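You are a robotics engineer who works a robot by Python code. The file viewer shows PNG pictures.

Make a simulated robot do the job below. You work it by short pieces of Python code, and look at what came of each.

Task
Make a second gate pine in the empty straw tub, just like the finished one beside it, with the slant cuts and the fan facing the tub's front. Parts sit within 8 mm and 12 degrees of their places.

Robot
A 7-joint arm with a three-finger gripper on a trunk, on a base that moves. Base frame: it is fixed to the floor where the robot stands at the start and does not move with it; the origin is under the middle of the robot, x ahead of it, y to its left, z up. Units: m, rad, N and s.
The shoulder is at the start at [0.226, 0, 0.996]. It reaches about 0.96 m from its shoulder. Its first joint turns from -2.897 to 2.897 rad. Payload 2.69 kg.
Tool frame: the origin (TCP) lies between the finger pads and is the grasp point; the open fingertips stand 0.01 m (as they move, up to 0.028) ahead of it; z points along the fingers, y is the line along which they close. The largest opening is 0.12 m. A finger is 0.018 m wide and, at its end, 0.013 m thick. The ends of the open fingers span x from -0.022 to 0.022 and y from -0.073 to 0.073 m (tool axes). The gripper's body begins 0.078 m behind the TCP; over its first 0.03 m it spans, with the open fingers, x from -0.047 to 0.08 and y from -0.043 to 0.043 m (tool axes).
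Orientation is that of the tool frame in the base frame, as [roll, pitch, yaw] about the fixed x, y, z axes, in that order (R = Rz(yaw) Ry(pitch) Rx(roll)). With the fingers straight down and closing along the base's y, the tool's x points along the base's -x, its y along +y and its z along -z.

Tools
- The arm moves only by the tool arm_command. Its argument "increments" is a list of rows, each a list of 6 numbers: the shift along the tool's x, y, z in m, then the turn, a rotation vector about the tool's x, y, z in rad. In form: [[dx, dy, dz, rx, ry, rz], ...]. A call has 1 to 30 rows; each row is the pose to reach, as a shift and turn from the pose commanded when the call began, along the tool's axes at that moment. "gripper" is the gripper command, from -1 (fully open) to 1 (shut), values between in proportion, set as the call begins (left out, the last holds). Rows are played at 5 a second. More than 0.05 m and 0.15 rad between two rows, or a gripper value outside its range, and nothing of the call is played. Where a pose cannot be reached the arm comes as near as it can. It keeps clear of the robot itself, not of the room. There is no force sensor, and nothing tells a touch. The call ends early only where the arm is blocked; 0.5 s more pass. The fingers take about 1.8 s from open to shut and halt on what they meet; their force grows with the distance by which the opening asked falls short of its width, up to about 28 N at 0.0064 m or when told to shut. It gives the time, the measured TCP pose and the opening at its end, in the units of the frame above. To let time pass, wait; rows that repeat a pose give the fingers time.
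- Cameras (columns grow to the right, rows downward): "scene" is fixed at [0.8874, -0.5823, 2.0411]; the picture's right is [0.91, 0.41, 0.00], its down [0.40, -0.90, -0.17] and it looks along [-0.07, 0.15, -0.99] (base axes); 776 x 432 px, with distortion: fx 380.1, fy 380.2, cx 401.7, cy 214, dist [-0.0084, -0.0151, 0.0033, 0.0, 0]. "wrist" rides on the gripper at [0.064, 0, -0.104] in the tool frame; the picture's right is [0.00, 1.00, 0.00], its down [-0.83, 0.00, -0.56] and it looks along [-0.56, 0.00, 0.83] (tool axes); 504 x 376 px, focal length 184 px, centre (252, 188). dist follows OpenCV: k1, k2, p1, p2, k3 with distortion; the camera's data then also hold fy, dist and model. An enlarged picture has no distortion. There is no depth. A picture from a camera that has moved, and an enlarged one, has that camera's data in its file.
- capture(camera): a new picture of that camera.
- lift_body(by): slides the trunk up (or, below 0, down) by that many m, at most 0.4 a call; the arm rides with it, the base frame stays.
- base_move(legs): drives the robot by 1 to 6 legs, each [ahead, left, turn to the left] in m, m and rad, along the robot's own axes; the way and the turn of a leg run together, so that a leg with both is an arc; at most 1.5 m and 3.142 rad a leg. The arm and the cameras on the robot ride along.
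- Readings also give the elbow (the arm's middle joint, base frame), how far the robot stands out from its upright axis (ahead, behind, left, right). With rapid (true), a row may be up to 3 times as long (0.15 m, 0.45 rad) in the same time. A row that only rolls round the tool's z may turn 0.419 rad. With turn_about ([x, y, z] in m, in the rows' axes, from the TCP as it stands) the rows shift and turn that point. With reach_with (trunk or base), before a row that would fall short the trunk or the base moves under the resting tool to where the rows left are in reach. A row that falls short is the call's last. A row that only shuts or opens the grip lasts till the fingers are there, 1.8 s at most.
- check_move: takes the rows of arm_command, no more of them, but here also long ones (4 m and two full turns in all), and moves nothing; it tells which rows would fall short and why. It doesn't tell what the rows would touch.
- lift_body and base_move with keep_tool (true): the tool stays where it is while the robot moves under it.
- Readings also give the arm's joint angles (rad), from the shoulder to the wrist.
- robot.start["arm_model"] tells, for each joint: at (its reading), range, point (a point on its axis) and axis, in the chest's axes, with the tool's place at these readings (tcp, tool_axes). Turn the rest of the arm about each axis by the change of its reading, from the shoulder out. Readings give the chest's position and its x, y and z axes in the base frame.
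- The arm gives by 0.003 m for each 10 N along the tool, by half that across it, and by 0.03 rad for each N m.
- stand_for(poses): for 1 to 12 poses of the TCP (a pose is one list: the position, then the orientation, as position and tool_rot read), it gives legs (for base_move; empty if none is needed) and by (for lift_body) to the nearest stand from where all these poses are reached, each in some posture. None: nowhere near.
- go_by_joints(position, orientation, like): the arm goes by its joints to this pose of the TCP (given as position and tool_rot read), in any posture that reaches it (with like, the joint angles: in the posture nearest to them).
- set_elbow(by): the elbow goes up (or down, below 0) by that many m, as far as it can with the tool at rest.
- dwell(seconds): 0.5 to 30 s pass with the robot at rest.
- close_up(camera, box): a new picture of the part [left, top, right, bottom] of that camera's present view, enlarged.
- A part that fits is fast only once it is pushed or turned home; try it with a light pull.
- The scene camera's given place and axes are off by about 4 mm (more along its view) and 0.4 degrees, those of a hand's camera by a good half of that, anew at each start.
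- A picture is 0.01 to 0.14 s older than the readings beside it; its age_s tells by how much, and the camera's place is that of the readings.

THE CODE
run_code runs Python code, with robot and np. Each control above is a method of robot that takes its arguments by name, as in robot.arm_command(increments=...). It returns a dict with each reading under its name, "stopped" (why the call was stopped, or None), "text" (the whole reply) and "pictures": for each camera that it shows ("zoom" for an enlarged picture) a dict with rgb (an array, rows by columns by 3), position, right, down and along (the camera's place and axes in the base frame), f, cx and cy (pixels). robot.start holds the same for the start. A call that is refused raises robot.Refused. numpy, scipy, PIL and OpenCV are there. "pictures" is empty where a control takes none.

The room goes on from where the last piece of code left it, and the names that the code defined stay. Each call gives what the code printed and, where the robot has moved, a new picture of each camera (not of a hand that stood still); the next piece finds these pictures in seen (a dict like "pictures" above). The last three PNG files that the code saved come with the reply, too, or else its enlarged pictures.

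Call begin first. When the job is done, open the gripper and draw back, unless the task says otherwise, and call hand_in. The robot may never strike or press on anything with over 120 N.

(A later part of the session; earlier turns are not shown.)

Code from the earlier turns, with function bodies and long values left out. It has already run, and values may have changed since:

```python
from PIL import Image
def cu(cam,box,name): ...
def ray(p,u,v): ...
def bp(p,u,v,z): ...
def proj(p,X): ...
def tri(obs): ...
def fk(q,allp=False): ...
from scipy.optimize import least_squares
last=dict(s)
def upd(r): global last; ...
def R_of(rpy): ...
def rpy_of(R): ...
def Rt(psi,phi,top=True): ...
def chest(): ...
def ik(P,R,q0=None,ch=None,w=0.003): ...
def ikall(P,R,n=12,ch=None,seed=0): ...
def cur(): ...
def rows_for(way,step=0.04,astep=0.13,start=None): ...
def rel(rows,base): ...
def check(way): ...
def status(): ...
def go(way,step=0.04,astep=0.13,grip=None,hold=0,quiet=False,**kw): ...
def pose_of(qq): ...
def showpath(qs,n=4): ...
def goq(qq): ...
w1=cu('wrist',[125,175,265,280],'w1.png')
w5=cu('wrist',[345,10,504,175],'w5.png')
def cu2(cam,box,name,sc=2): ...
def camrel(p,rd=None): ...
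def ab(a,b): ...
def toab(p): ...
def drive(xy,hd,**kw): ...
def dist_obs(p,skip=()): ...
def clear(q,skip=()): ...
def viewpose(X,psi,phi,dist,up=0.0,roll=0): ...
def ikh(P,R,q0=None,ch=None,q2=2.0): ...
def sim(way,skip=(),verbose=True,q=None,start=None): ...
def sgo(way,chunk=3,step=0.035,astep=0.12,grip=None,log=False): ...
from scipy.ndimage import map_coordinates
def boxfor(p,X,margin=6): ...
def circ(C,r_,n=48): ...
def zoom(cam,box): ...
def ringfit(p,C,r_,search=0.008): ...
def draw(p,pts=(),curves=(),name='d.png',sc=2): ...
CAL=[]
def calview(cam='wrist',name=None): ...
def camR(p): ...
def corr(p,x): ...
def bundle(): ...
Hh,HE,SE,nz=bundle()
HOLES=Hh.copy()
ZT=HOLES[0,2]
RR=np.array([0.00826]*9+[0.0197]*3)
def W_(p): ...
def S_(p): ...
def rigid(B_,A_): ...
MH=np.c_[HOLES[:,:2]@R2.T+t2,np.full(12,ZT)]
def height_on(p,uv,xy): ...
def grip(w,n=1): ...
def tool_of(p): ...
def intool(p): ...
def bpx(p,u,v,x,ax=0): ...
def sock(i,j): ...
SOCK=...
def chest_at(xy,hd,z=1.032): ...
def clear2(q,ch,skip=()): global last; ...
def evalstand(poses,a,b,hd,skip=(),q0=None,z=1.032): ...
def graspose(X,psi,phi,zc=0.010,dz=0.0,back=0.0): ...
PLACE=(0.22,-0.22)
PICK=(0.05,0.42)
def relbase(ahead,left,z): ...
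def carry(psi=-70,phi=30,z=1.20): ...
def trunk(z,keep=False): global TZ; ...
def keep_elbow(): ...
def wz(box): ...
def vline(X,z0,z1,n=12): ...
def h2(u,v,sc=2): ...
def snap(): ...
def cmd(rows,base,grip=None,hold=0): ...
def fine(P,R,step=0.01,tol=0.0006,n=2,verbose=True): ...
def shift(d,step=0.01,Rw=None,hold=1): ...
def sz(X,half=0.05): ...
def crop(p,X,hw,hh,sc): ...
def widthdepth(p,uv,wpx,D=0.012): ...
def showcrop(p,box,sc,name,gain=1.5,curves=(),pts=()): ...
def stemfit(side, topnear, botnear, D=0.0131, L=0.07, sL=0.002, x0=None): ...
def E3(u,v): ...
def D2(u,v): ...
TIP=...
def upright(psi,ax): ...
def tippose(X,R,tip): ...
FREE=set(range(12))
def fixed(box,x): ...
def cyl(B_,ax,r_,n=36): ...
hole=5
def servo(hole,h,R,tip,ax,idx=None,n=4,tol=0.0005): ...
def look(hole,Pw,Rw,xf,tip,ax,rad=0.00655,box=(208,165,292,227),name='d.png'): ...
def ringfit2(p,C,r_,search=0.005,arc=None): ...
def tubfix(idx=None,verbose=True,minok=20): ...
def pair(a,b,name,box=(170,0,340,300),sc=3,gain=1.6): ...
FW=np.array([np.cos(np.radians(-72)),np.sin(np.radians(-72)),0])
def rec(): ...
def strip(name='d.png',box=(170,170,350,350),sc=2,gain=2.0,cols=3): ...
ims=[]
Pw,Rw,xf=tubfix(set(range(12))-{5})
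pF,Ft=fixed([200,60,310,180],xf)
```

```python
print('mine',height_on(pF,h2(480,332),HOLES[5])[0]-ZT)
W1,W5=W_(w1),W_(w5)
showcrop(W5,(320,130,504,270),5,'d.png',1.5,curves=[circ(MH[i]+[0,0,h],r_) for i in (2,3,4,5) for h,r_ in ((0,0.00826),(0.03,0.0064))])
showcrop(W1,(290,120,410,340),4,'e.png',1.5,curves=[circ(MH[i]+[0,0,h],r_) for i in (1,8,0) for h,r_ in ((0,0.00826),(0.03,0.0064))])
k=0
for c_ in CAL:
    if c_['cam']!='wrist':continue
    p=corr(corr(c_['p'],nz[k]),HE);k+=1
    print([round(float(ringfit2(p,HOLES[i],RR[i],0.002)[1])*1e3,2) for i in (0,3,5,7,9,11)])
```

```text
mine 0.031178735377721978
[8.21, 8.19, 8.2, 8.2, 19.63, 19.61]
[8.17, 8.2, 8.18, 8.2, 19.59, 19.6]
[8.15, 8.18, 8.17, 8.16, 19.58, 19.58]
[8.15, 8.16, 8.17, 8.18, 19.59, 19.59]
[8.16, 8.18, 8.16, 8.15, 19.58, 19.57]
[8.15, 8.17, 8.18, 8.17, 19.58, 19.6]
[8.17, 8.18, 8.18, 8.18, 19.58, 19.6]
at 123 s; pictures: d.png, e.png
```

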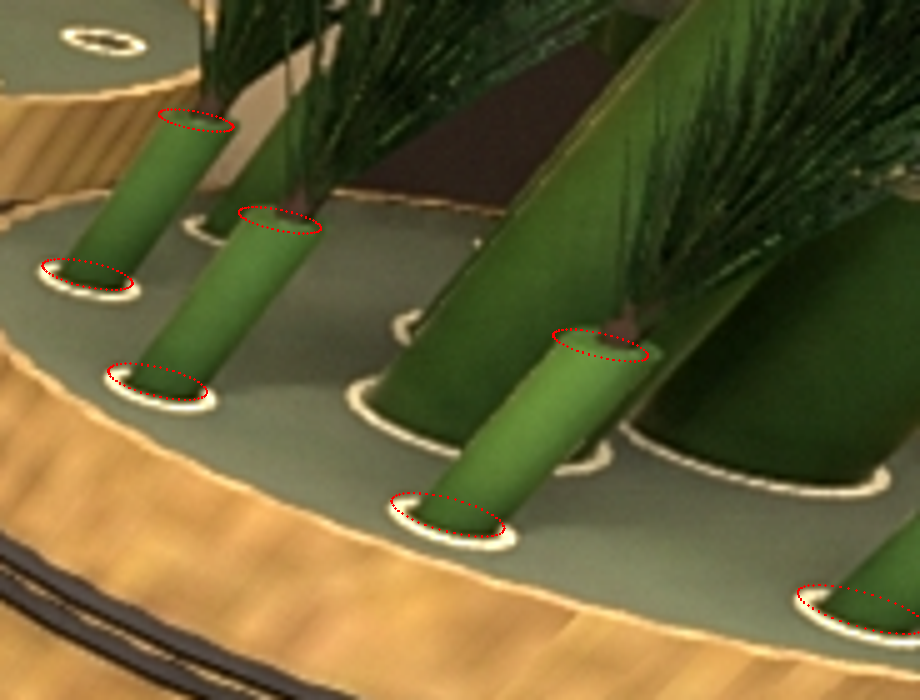

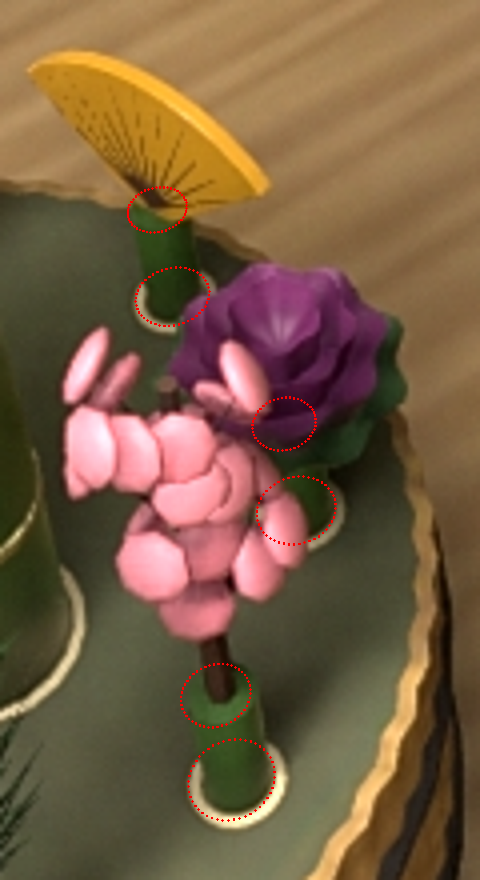

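```python
RR=np.array([0.00818]*9+[0.01959]*3);FREE.discard(5)
def tubfix(idx=None,verbose=True,minok=20):
    p0=snap();pc=W_(p0);use=[]
    for i in (FREE if idx is None else idx):
        u,v=proj(pc,HOLES[i])[0]
        if 10<u<494 and 10<v<268 and (HOLES[i]-pc['position'])@pc['along']>0.03: use.append(i)
    box=boxfor(pc,np.concatenate([circ(HOLES[i],RR[i]+0.008,12) for i in use]),3)
    pz0=zoom('wrist',box);pz=W_(pz0);obs={}
    for i in use:
        f=ringfit2(pz,HOLES[i],RR[i],0.005)
        if f and f[2]>=minok and f[3]<0.3: obs[i]=f
    ii=list(obs)
    if not ii: raise RuntimeError('no ring seen')
    uv=np.array([proj(pz,obs[i][0])[0] for i in ii]);X=HOLES[ii];h0=pz['position'][2]-ZT
    hs=np.array([h0*RR[i]/obs[i][1] for i in ii]);sh=np.array([0.0008 if obs[i][2]>=38 else 0.002 for i in ii])
    def f(x):
        p=corr(pz,x);return np.r_[((proj(p,X)-uv)/0.4).ravel(),(p['position'][2]-ZT-hs)/sh,x[:3]/0.0014,x[3:]/0.002]
    o=least_squares(f,np.zeros(6),x_scale=0.001,loss='soft_l1',f_scale=3)
    pf=corr(pz,o.x);Gt=intool(pz0);Rw=camR(pf)@camR(Gt).T;Pw=pf['position']-Rw@Gt['position']
    if verbose: print('rings',[(i,obs[i][2],round(float(obs[i][1])*1e3,2)) for i in ii],'corr',(o.x[:3]*1e3).round(1),'res',np.abs(o.fun[:-6]).max().round(1),end='')
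    return Pw,Rw,o.x
def up_to(z):
    P,R=tool_of(snap())
    if P[2]<z: sgo([(np.r_[P[:2],z],None)])
def to_pick(stand=PICK,tz=0.90):
    up_to(1.13);sgo([carry()]);drive(ab(*stand),-13.6);trunk(tz,True)
def to_place(stand=PLACE):
    up_to(1.08);trunk(1.032);sgo([carry()]);drive(ab(*stand),-13.6)
def pregrasp(nm,psi,phi=30,back0=0.06):
    X=SOCK[nm]+[0,0,0.031]
    way=[graspose(X,psi,phi,back=back0,dz=0.20),graspose(X,psi,phi,back=back0,dz=0.012),graspose(X,psi,phi,back=0.028,dz=0.005)]
    q,e,w=sim(way,skip=('rack',));assert e<0.002 and w[0]>0.01
    sgo(way);status()
    p,p0=wz([210,110,295,210]);Xs=SOCK[nm]
    draw(p,[Xs,Xs+[0,0,0.042]],[circ(Xs,0.013),circ(Xs+[0,0,0.042],0.0064)],'d.png');return p,p0
for k in SOCK: SOCK[k][2]=0.8335
grip(0.035);to_pick()
pB,pB0=pregrasp('pineL',-75)
```

```text
base [0.1413, 0.3799, -0.207] [0.048  0.4025] None
t 133.1 P [0.8703 0.0584 1.1985] rpy [ 3.132 -1.047 -1.209] open 0.0354 
 q [-1.056  2.161  1.293  1.705  0.639  0.71   0.342] elbow [0.5817, 0.5279, 1.2437] chest [0.2655, 0.3536, 1.0335] stopped None
sim: err 0.0 clear (np.float64(0.08), 'hand', 'table') q [-1.    2.    1.6   2.03  0.88  0.33  0.35] elbow [0.62 0.54 1.05]
t 141.7 P [0.8292 0.0242 0.8723] rpy [ 3.137 -1.047 -1.309] open 0.0354 
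 q [-1.     1.99   1.587  2.035  0.92   0.342  0.314] elbow [0.6207, 0.5381, 1.0513] chest [0.2647, 0.354, 0.9019] stopped None
at 142 s; pictures: scene, wrist, d.png
```

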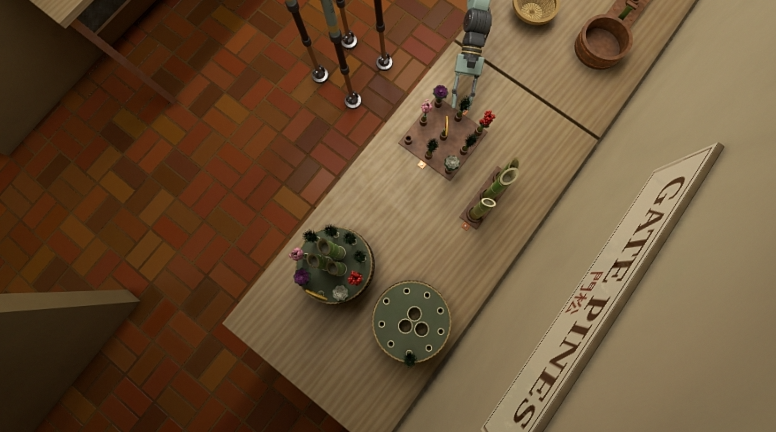

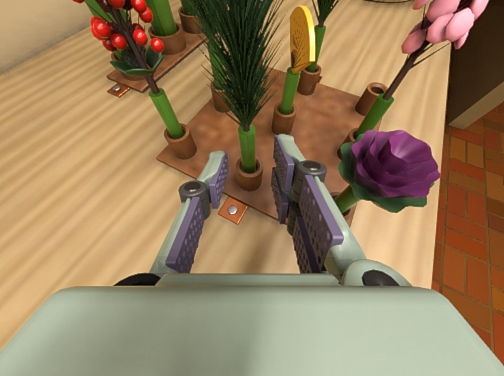

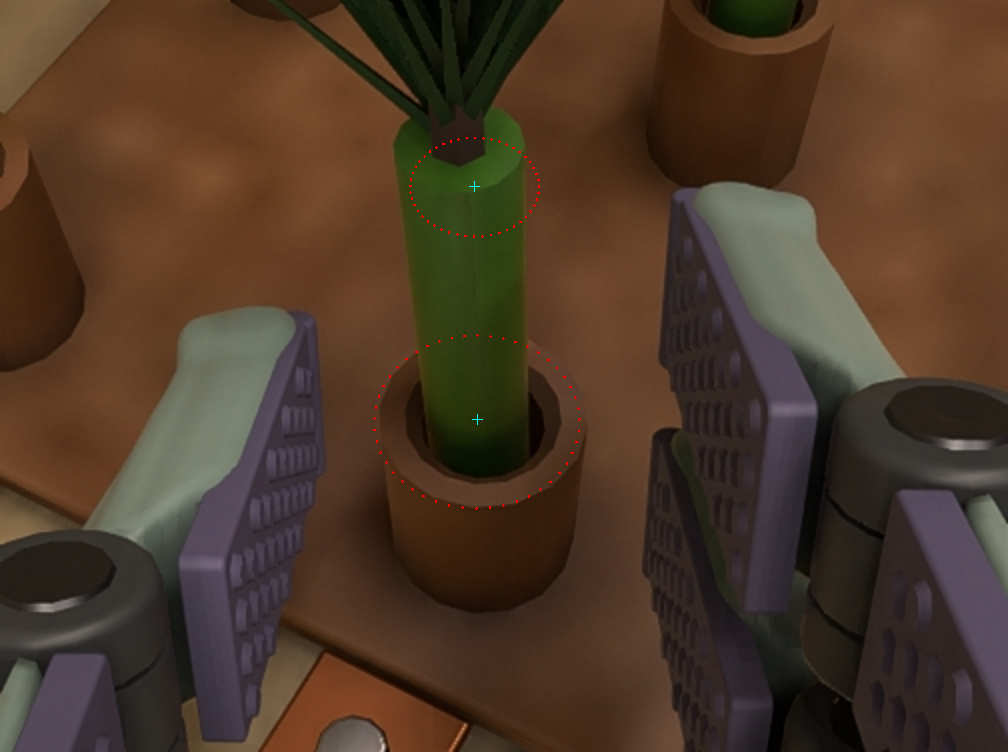

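```python
def grasp_stem(p,p0,top_uv,top_w,sock_uv,psi,phi=30,hc=0.031,zc=0.007):
    Tt=widthdepth(p,h2(*top_uv),top_w/2,0.01284);Sk=bp(p,*h2(*sock_uv),0.8335)
    print('top',Tt,'sock',Sk,'lean mm',((Tt-Sk)*1e3).round(1))
    Xg=Sk+(Tt-Sk)*hc/(Tt[2]-Sk[2]);base=tool_of(p0);PG=graspose(Xg,psi,phi,zc=zc)
    cmd(rows_for([PG],0.008,0.05,base),base,hold=1)
    grip(0.017);grip(0.006);upd(robot.dwell(seconds=0.5));print('opening',last['opening'])
def liftlook(name='d.png'):
    shift([0,0,0.02],step=0.007);shift([0,0,0.035],step=0.015);print('opening',last['opening'])
    p0=zoom('wrist',[208,151,292,213]);q=showcrop(p0,(170,0,350,376),3,name,1.5);return intool(q),p0
grasp_stem(pB,pB0,(459,148),129,(481,422),-75)
Ht,H0=liftlook()
```

```text
top [ 0.8428 -0.0133  0.8772] sock [ 0.8398 -0.0101  0.8335] lean mm [ 3.  -3.2 43.7]
opening 0.0141
opening 0.0141
at 147 s; pictures: scene, wrist, d.png
```

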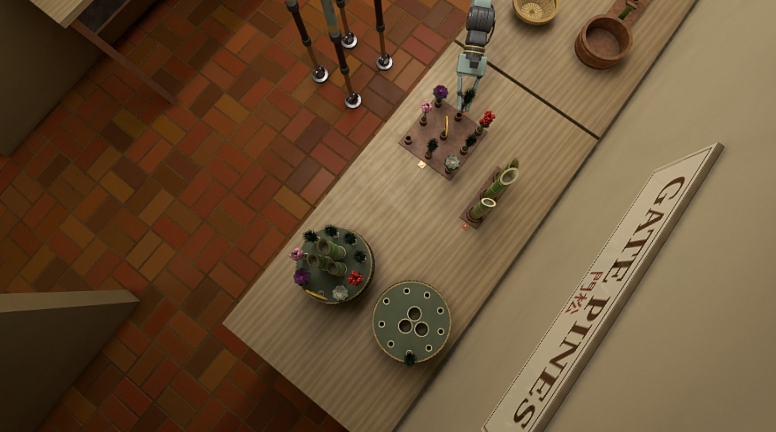

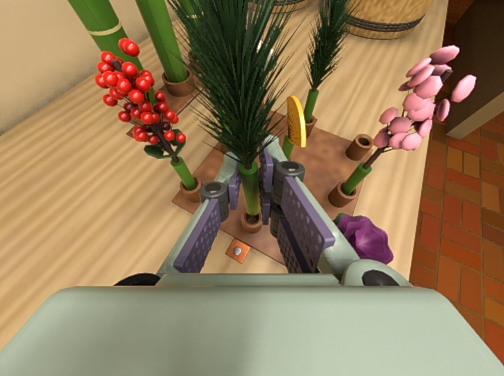

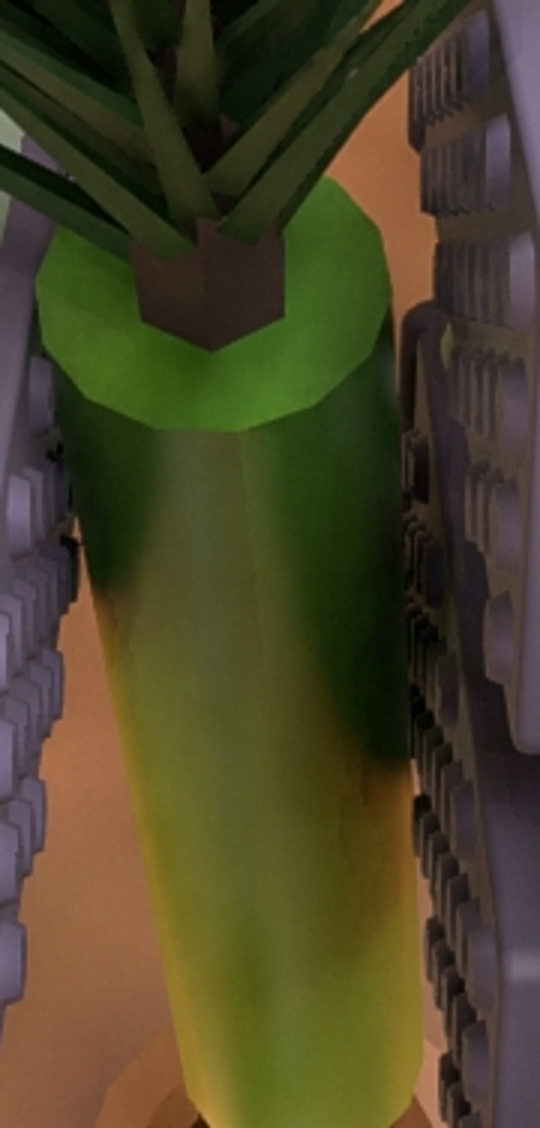

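```python
def stemlook(name='d.png',box=(208,155,292,217)):
    p0=zoom('wrist',list(box));q=showcrop(p0,(170,0,350,376),3,name,1.5);return intool(q),p0
shift([0,0,0.03],step=0.015)
Ht,H0=stemlook(box=(208,157,292,219))
```

```text
at 148 s; pictures: scene, wrist, d.png
```

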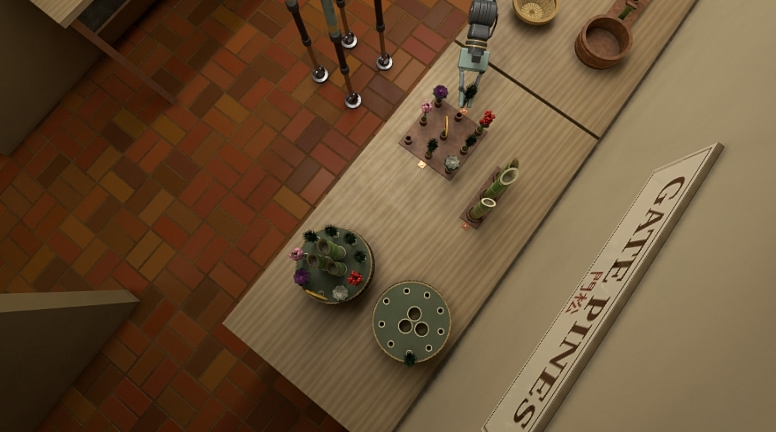

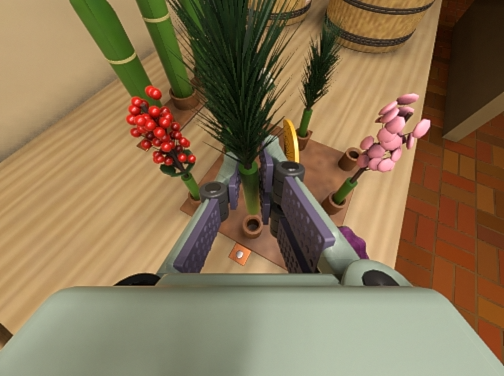

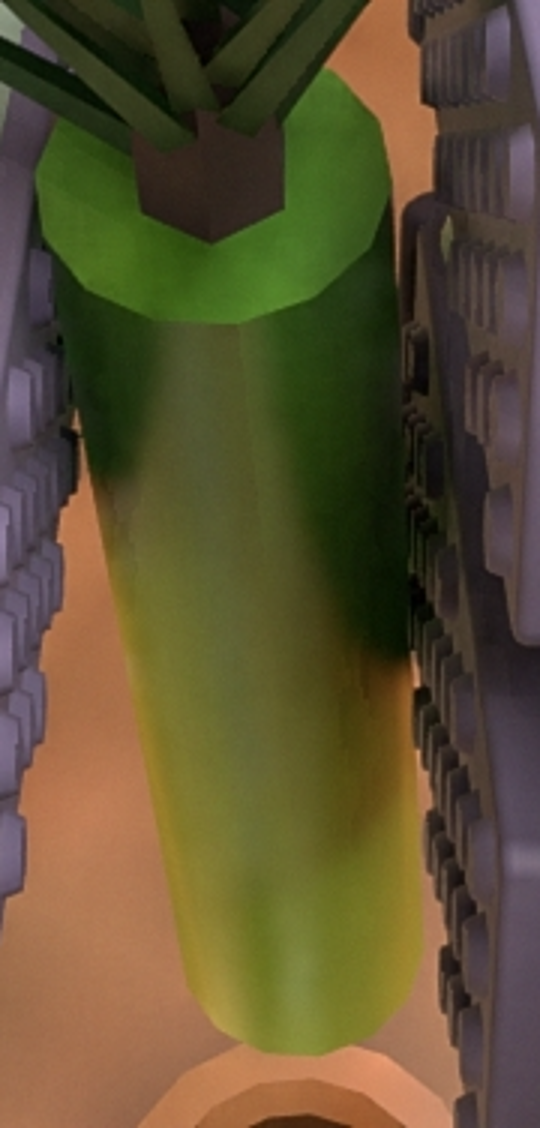

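```python
def refine(p,u,v,horiz=True,w=2.0):
    g=p['rgb'].astype(float);ts=np.arange(-w,w+0.01,0.1);sc=[]
    def smp(t_):
        us,vs=(u+t_+np.zeros(3),v+np.array([-1,0,1.])) if horiz else (u+np.array([-1,0,1.]),v+t_+np.zeros(3))
        return np.array([map_coordinates(g[...,c],[vs,us],order=3).mean() for c in range(3)])
    a=np.array([np.linalg.norm(smp(t_+1)-smp(t_-1)) for t_ in ts]);t_=ts[np.argmax(a)]
    if abs(t_)>=w-0.05: t_=0
    return (u+t_,v) if horiz else (u,v+t_)
def fitheld(p,side,top,bot,D=0.01284,L=0.065,sL=0.0006,sc=3,x0=None,w=1.5):
    f=lambda lst,h:[(p,*refine(p,*h2(u,v,sc),h,w)) for u,v in lst]
    return stemfit(f(side,True),f(top,False),f(bot,False),D,L,sL,x0)
TIP,AX=fitheld(Ht,[(112,590),(150,790),(186,970),(391,185),(418,800),(422,950),(37,185)],[(200,322),(125,308),(276,310)],[(300,1055),(242,1043),(360,1040)])
def above(hole,psi,tip,ax,h=0.02,skip=('tub',),h0=0.10):
    R=upright(psi,ax)
    way=[tippose(HOLES[hole]+[0,0,h0],R,tip),tippose(HOLES[hole]+[0,0,h],R,tip)]
    q,e,w=sim(way,skip=skip);assert e<0.002 and w[0]>0.005
    sgo(way);status();return R
to_place();hole=4;PSI=-72
RP=above(hole,PSI,TIP,AX)
Pw,Rw,xf=servo(hole,0.012,RP,TIP,AX,n=1)
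Pw,Rw,xf=servo(hole,0.004,RP,TIP,AX,tol=0.0006)
look(hole,Pw,Rw,xf,TIP,AX,0.0064)
```

```text
top [ 0.0089 -0.0012  0.0003] bottom [-0.0502  0.0029  0.0272] L 0.065 pitch for upright 24.5 side tilt -3.6 res [ 0.1  0.1 -0.  -0.3  0.   0.3 -0.3 -0.   0.   0.2 -0.2 -0.2  0.6 -0.2]
base [0.1608, -0.2689, -0.247] [ 0.2195 -0.2235] None
t 158.9 P [ 0.8729 -0.6134  1.1994] rpy [ 3.139 -1.053 -1.262] open 0.0141 
 q [-0.939  1.883  1.077  1.698  1.072  0.942  0.096] elbow [0.6586, -0.1326, 1.1539] chest [0.28, -0.2977, 1.0292] stopped None
sim: err 0.0 clear (np.float64(0.072), 'hand', 'wall') q [-0.49  1.98  2.02  1.26 -0.03  0.39  1.26] elbow [ 0.71 -0.27  1.16]
t 166.6 P [ 1.036  -0.7245  0.9891] rpy [-2.987 -1.135 -1.397] open 0.0141 
 q [-0.456  2.04   2.115  1.264 -0.253  0.394  1.401] elbow [0.7069, -0.2849, 1.1807] chest [0.2806, -0.2983, 1.0302] stopped None
rings [(4, 50, 8.18)] corr [-0.   0.3 -0.1] res 0.0  tip err mm [ 0.1 -2.2  9.4] axis [-0.002  -0.0051  1.    ]
rings [(4, 38, 8.18)] corr [-0.3 -1.3  0.6] res 0.2  tip err mm [-1.  -0.2 -0.2] axis [-0.0024 -0.0041  1.    ]
rings [(4, 38, 8.17)] corr [-0.3 -1.3  0.6] res 0.2  tip err mm [-1.  -0.1  7.9] axis [-0.0024 -0.0041  1.    ]
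rings [(4, 28, 8.2)] corr [ 1.3 -0.5  0.2] res 0.2  tip err mm [-1.1  0.7  1.2] axis [-0.0043 -0.006   1.    ]
rings [(4, 29, 8.2)] corr [ 0.2 -0.1  0.1] res 0.1  tip err mm [ 0.1 -0.4 -0.1] axis [-0.0034 -0.0053  1.    ]
at 169 s; pictures: scene, wrist, d.png
```

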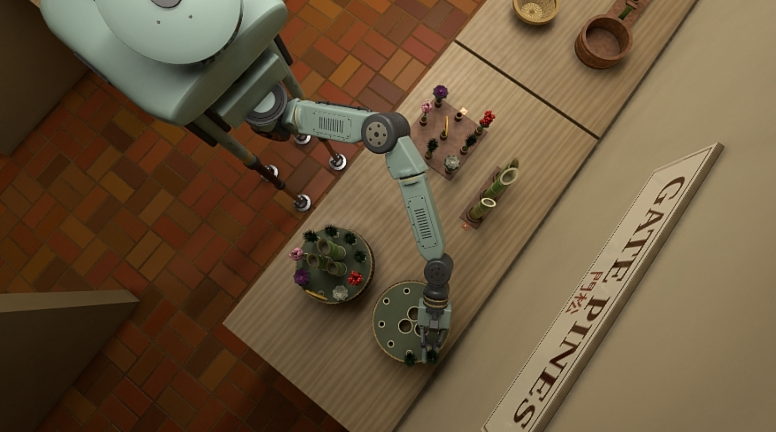

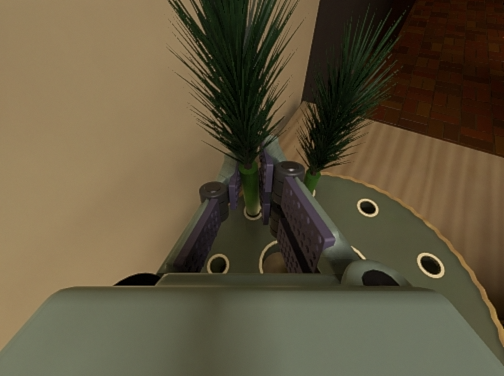

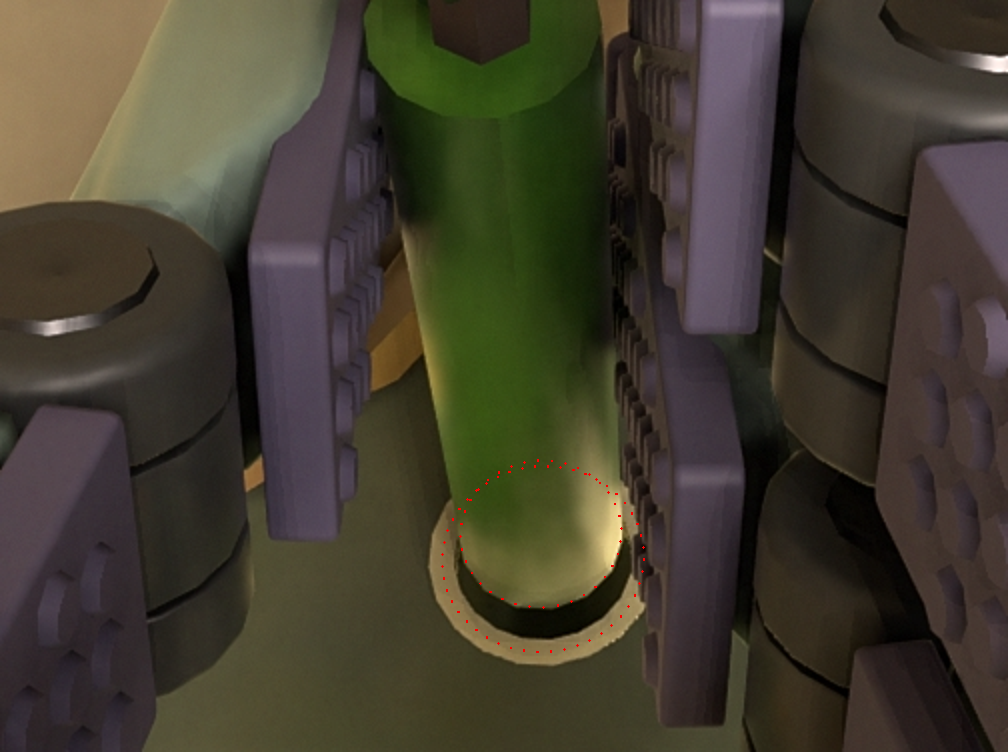

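```python
def rec():
    p0=zoom('wrist',[208,160,292,222]);Pw,Rw=tool_of(p0);print('tip-hole',((Pw+Rw@TIP-HOLES[hole])*1e3).round(1),'open',last['opening']);ims.append(p0)
def enter(steps=(0.003,0.003,0.004)):
    global ims
    ims=[]
    for d in steps: shift([0,0,-d],step=0.003);rec()
    strip(box=(160,0,370,376))
enter()
```

```text
tip-hole [ 1.2 -0.7  0.4] open 0.0141
tip-hole [-0.   0.9 -2.6] open 0.0141
tip-hole [ 1.7 -0.5 -6.2] open 0.0141
at 171 s; pictures: scene, wrist, d.png
```

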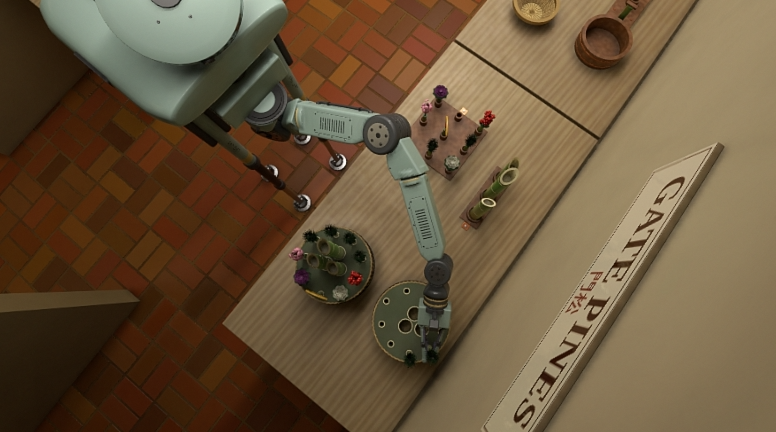

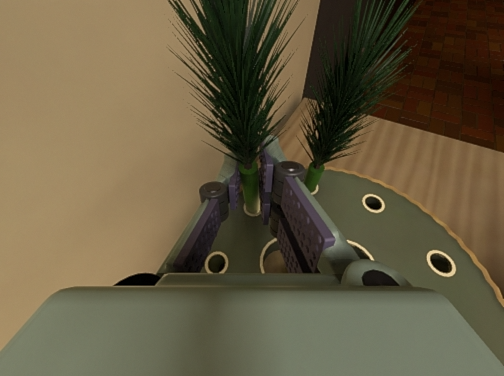

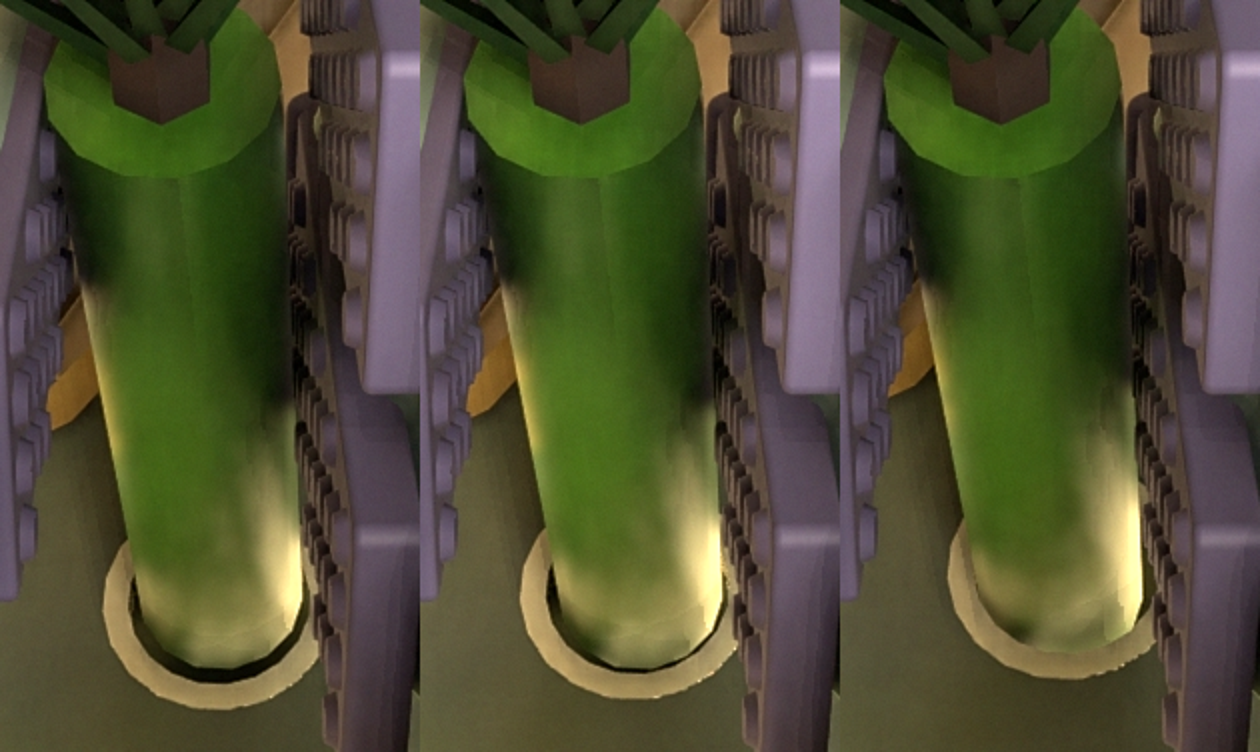

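```python
def lowest(Pw,Rw):
    return min((Pw+Rw@np.array(c_))[2] for c_ in [(-0.022,0.007,0.023),(-0.022,0.02,0.023),(-0.009,-0.02,0.023),(-0.024,0.026,-0.03)])
def finish(psi,gap=0.004,back=0.10,openw=0.030):
    global ims
    ims=[]
    Pw,Rw=tool_of(snap());d=lowest(Pw,Rw)-ZT-gap;print('down',round(d,4))
    shift([0,0,-d/2],step=0.003);rec();shift([0,0,-d/2],step=0.003);rec()
    grip(0.019);grip(openw);upd(robot.dwell(seconds=0.5));rec()
    strip('e.png',box=(160,0,370,376))
    FW=np.array([np.cos(np.radians(psi)),np.sin(np.radians(psi)),0])
    shift(-0.04*FW+[0,0,0.008],step=0.012)
    shift(-(back-0.04)*FW+[0,0,0.025],step=0.025)
    FREE.discard(hole)
def verify(h=0.030,box=(190,50,320,190),w=0.06):
    grip(w)
    try: Pw,Rw,xf=tubfix()
    except Exception as ex: print(ex);xf=np.zeros(6)
    pF,Ft=fixed(box,xf);pF=dict(pF);pF['rgb']=np.clip(pF['rgb']*1.4,0,255).astype(np.uint8)
    draw(pF,[],[circ(HOLES[hole],RR[hole]),circ(HOLES[hole]+[0,0,h],0.0064),vline(HOLES[hole],ZT,ZT+0.12)],'d.png')
finish(PSI);verify()
```

```text
down 0.016
tip-hole [  0.2  -0.6 -14.1] open 0.0141
tip-hole [ -0.5   0.3 -21. ] open 0.0141
tip-hole [ -0.6   0.4 -21.1] open 0.03
rings [(1, 72, 8.18), (2, 72, 8.18), (3, 72, 8.18), (6, 72, 8.17), (7, 72, 8.17), (8, 72, 8.14), (9, 20, 19.59), (11, 56, 19.57)] corr [-0.9 -0.6 -0. ] res 0.6
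at 178 s; pictures: scene, wrist, e.png, d.png
```

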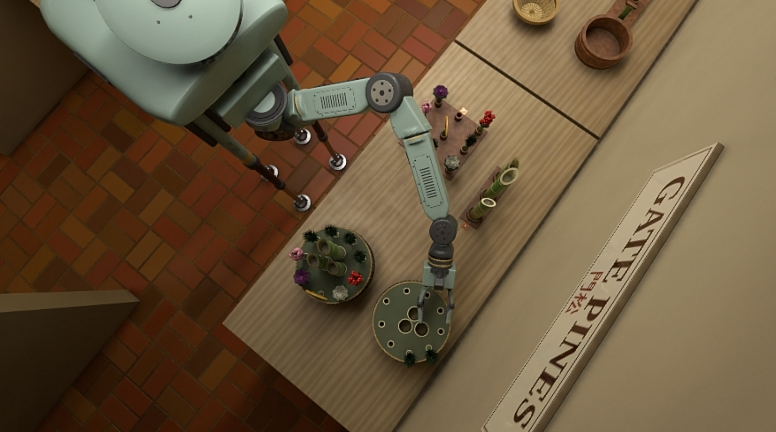

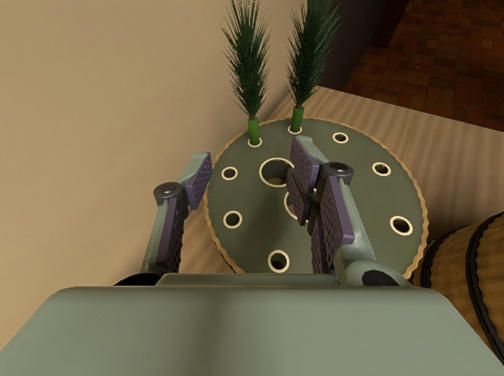

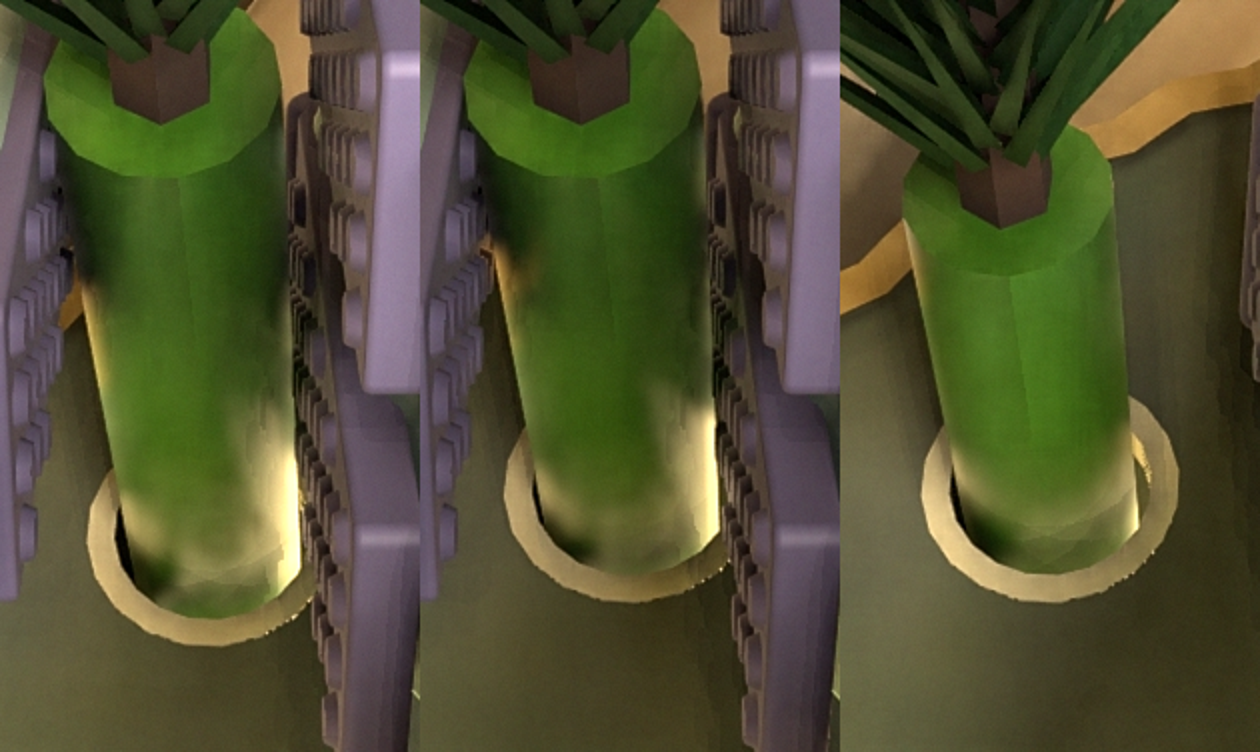

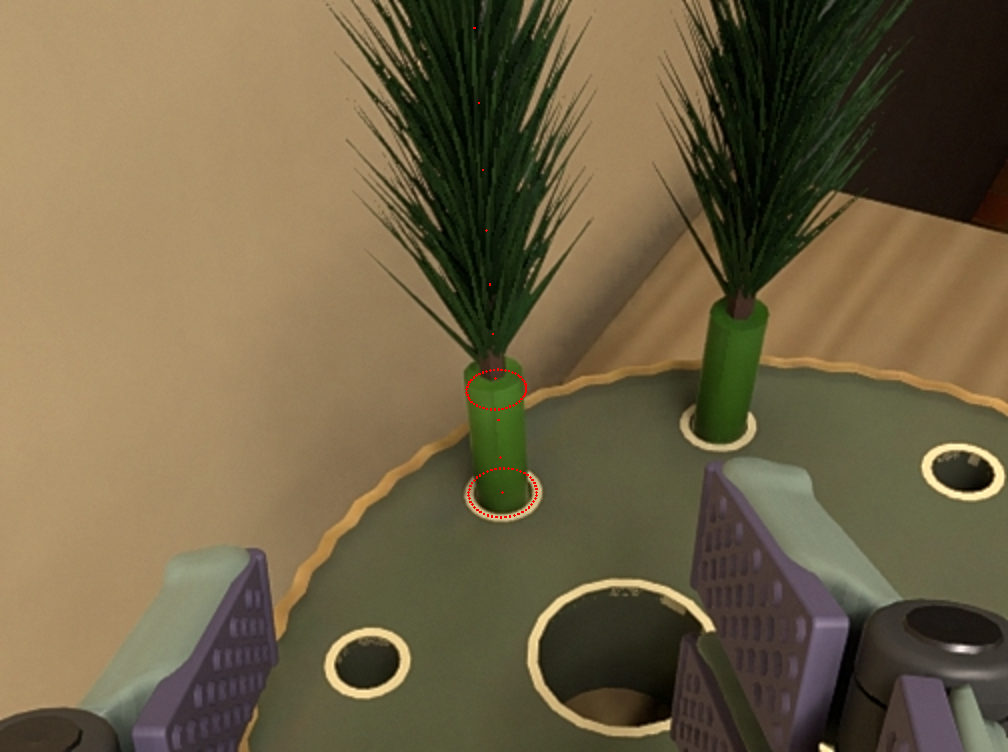

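```python
grip(0.035);to_pick()
pB,pB0=pregrasp('berry',-75)
```

```text
base [0.1421, 0.3943, -0.252] [0.0454 0.4167] None
t 187.8 P [0.8617 0.0518 1.1974] rpy [ 3.131 -1.048 -1.212] open 0.0355 
 q [-1.059  2.164  1.292  1.702  0.674  0.702  0.297] elbow [0.5883, 0.5302, 1.2392] chest [0.2628, 0.3662, 1.0296] stopped None
sim: err 0.0 clear (np.float64(0.079), 'hand', 'table') q [-0.83  2.    1.73  1.7   0.55  0.41  0.7 ] elbow [0.65 0.49 1.05]
t 195.4 P [0.9098 0.0039 0.8708] rpy [-3.133 -1.05  -1.323] open 0.0355 
 q [-0.848  1.861  1.599  1.716  0.899  0.497  0.456] elbow [0.6646, 0.5058, 1.0032] chest [0.2623, 0.3657, 0.9005] stopped None
at 195 s; pictures: scene, wrist, d.png
```

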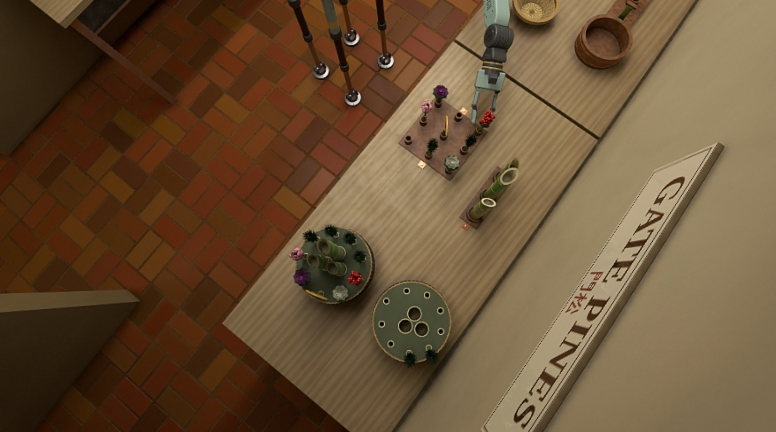

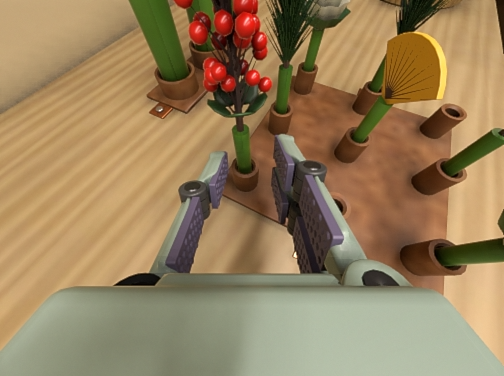

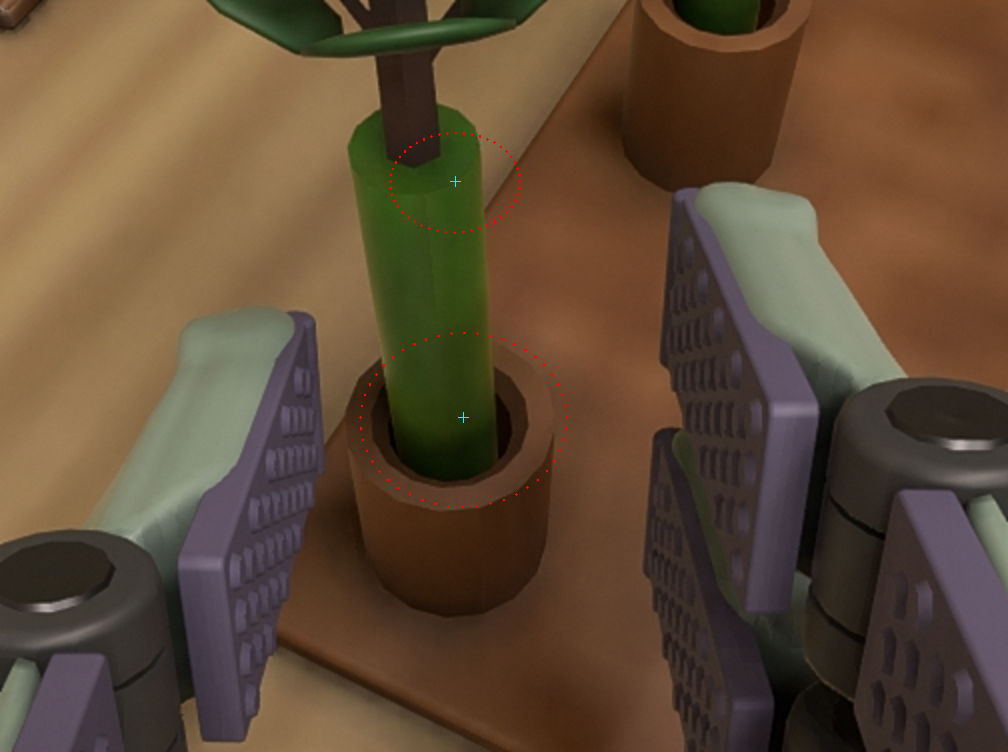

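```python
def liftout(h=0.085):
    shift([0,0,0.02],step=0.007);shift([0,0,h-0.02],step=0.015);print('opening',last['opening'])
grasp_stem(pB,pB0,(414,150),132,(450,424),-75,hc=0.030)
liftout();Ht,H0=stemlook(box=(208,155,292,217))
```

```text
top [ 0.9267 -0.0305  0.8784] sock [ 0.9239 -0.0288  0.8335] lean mm [ 2.8 -1.7 44.9]
opening 0.013
opening 0.013
at 202 s; pictures: scene, wrist, d.png
```

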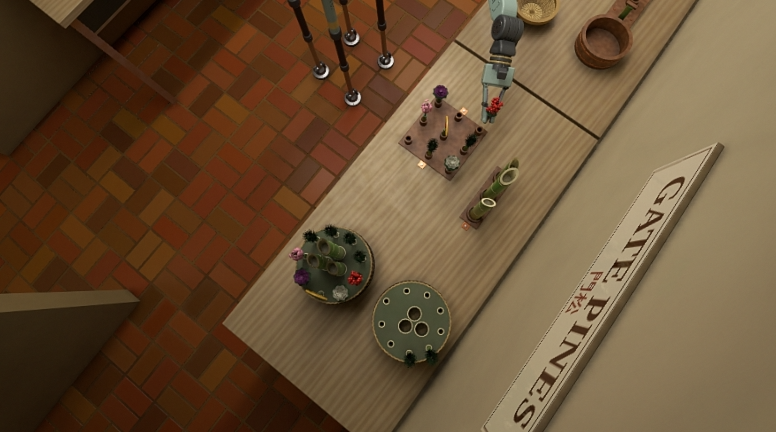

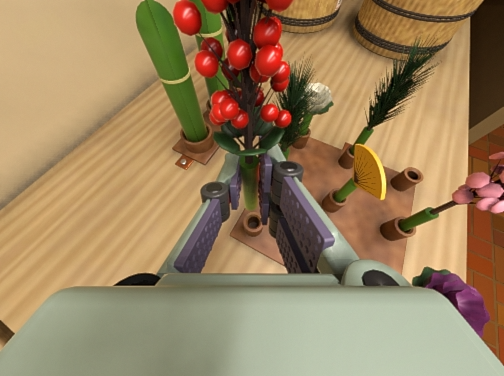

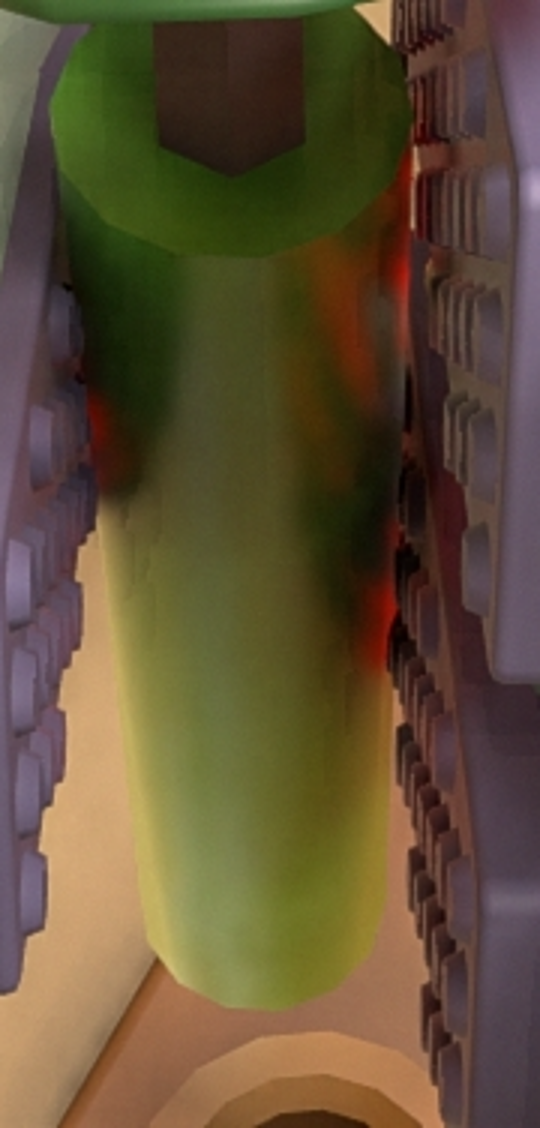

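```python
TIP,AX=fitheld(Ht,[(51,125),(108,560),(128,760),(143,900),(412,200),(389,720),(385,890)],[(230,258),(140,240),(320,240)],[(268,1009),(200,995),(335,990)])
to_place();hole=6;PSI=-80
RP=above(hole,PSI,TIP,AX)
Pw,Rw,xf=servo(hole,0.012,RP,TIP,AX,n=1)
Pw,Rw,xf=servo(hole,0.004,RP,TIP,AX,tol=0.0006)
look(hole,Pw,Rw,xf,TIP,AX,0.0064)
```

```text
top [ 0.0136 -0.0004 -0.0008] bottom [-0.0451  0.0009  0.0278] L 0.0652 pitch for upright 26.0 side tilt -1.1 res [ 0.4  1.4 -2.1  0.1  0.2  0.8 -1.  -0.2  0.   0.3 -0.4  0.2 -0.   0.1]
base [0.159, -0.2623, -0.263] [ 0.2162 -0.2176] None
t 212.4 P [ 0.8674 -0.6288  1.1986] rpy [-3.139 -1.047 -1.245] open 0.013 
 q [-0.958  1.95   1.126  1.71   1.051  0.878  0.061] elbow [0.6477, -0.1399, 1.1738] chest [0.2799, -0.2965, 1.0307] stopped None
sim: err 0.0 clear (0.049, 'hand', 'model') q [-0.58  1.98  1.88  1.53  0.2   0.34  1.05] elbow [ 0.7  -0.25  1.17]
t 217.6 P [ 0.9343 -0.7564  0.9827] rpy [-3.1   -1.119 -1.433] open 0.013 
 q [-0.611  1.909  1.787  1.532  0.485  0.363  0.838] elbow [0.7121, -0.2448, 1.1429] chest [0.2794, -0.2965, 1.0307] stopped None
rings [(6, 53, 8.18)] corr [ 0.9 -1.5  0.6] res 0.2  tip err mm [-1.4 -1.2  6.3] axis [0.0006 0.0023 1.    ]
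rings [(6, 37, 8.16)] corr [ 0.8 -1.   0.1] res 0.0  tip err mm [ 0.7 -0.4  0.1] axis [0.002  0.0037 1.    ]
rings [(6, 37, 8.16)] corr [ 0.8 -1.   0.1] res 0.0  tip err mm [ 0.7 -0.4  8.1] axis [0.002  0.0037 1.    ]
rings [(6, 28, 8.19)] corr [ 1.4 -1.4  0.4] res 0.2  tip err mm [0.5 0.6 1.6] axis [0.0008 0.0008 1.    ]
rings [(6, 35, 8.17)] corr [ 0.3  0.7 -0.2] res 0.2  tip err mm [-0.2 -0.1 -0. ] axis [0.0006 0.002  1.    ]
at 219 s; pictures: scene, wrist, d.png
```

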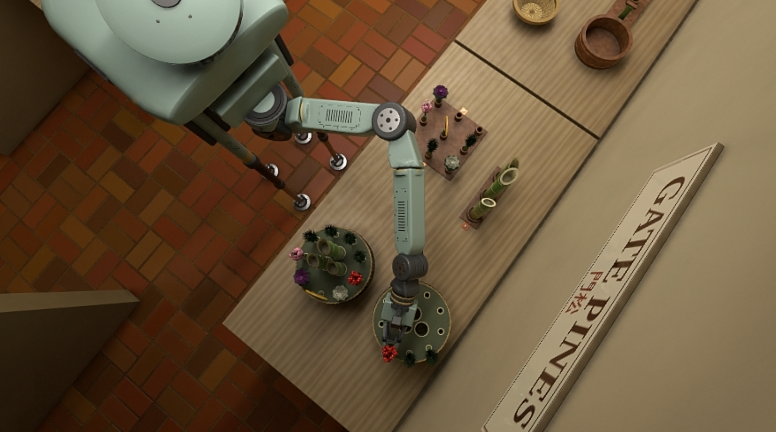

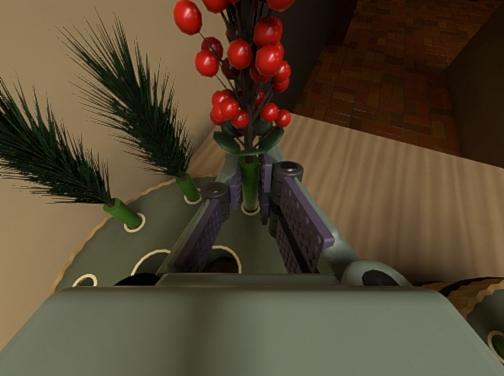

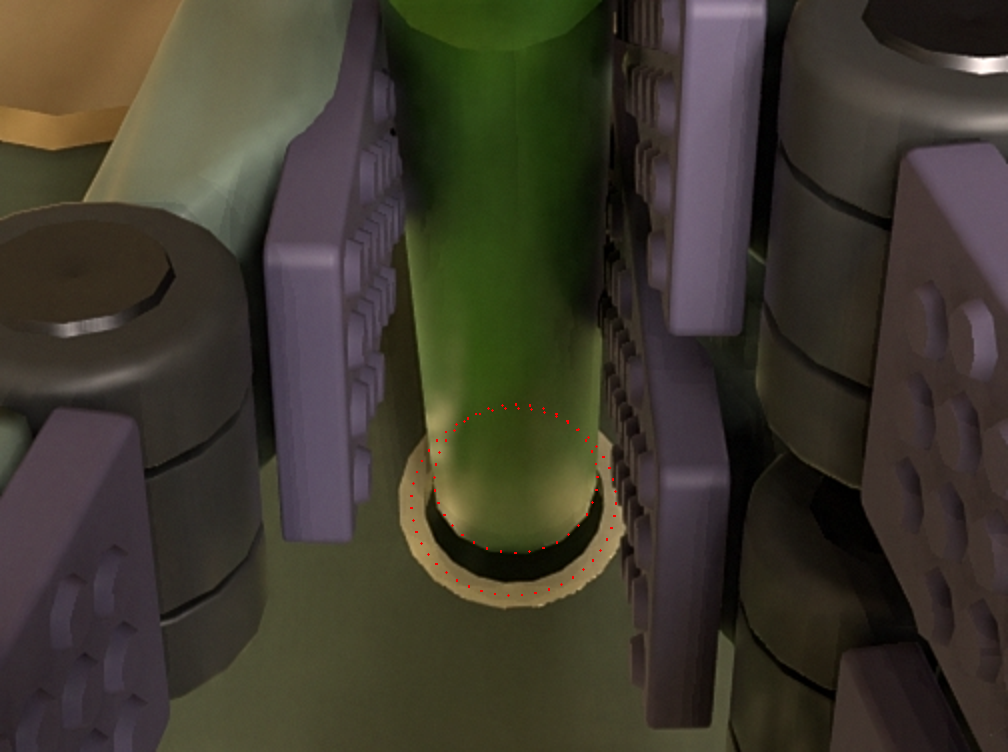

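```python
enter()
```

```text
tip-hole [-0.5  0.3  0.5] open 0.013
tip-hole [-0.1  1.1 -4. ] open 0.013
tip-hole [ 1.8  2.4 -6.6] open 0.013
at 221 s; pictures: scene, wrist, d.png
```

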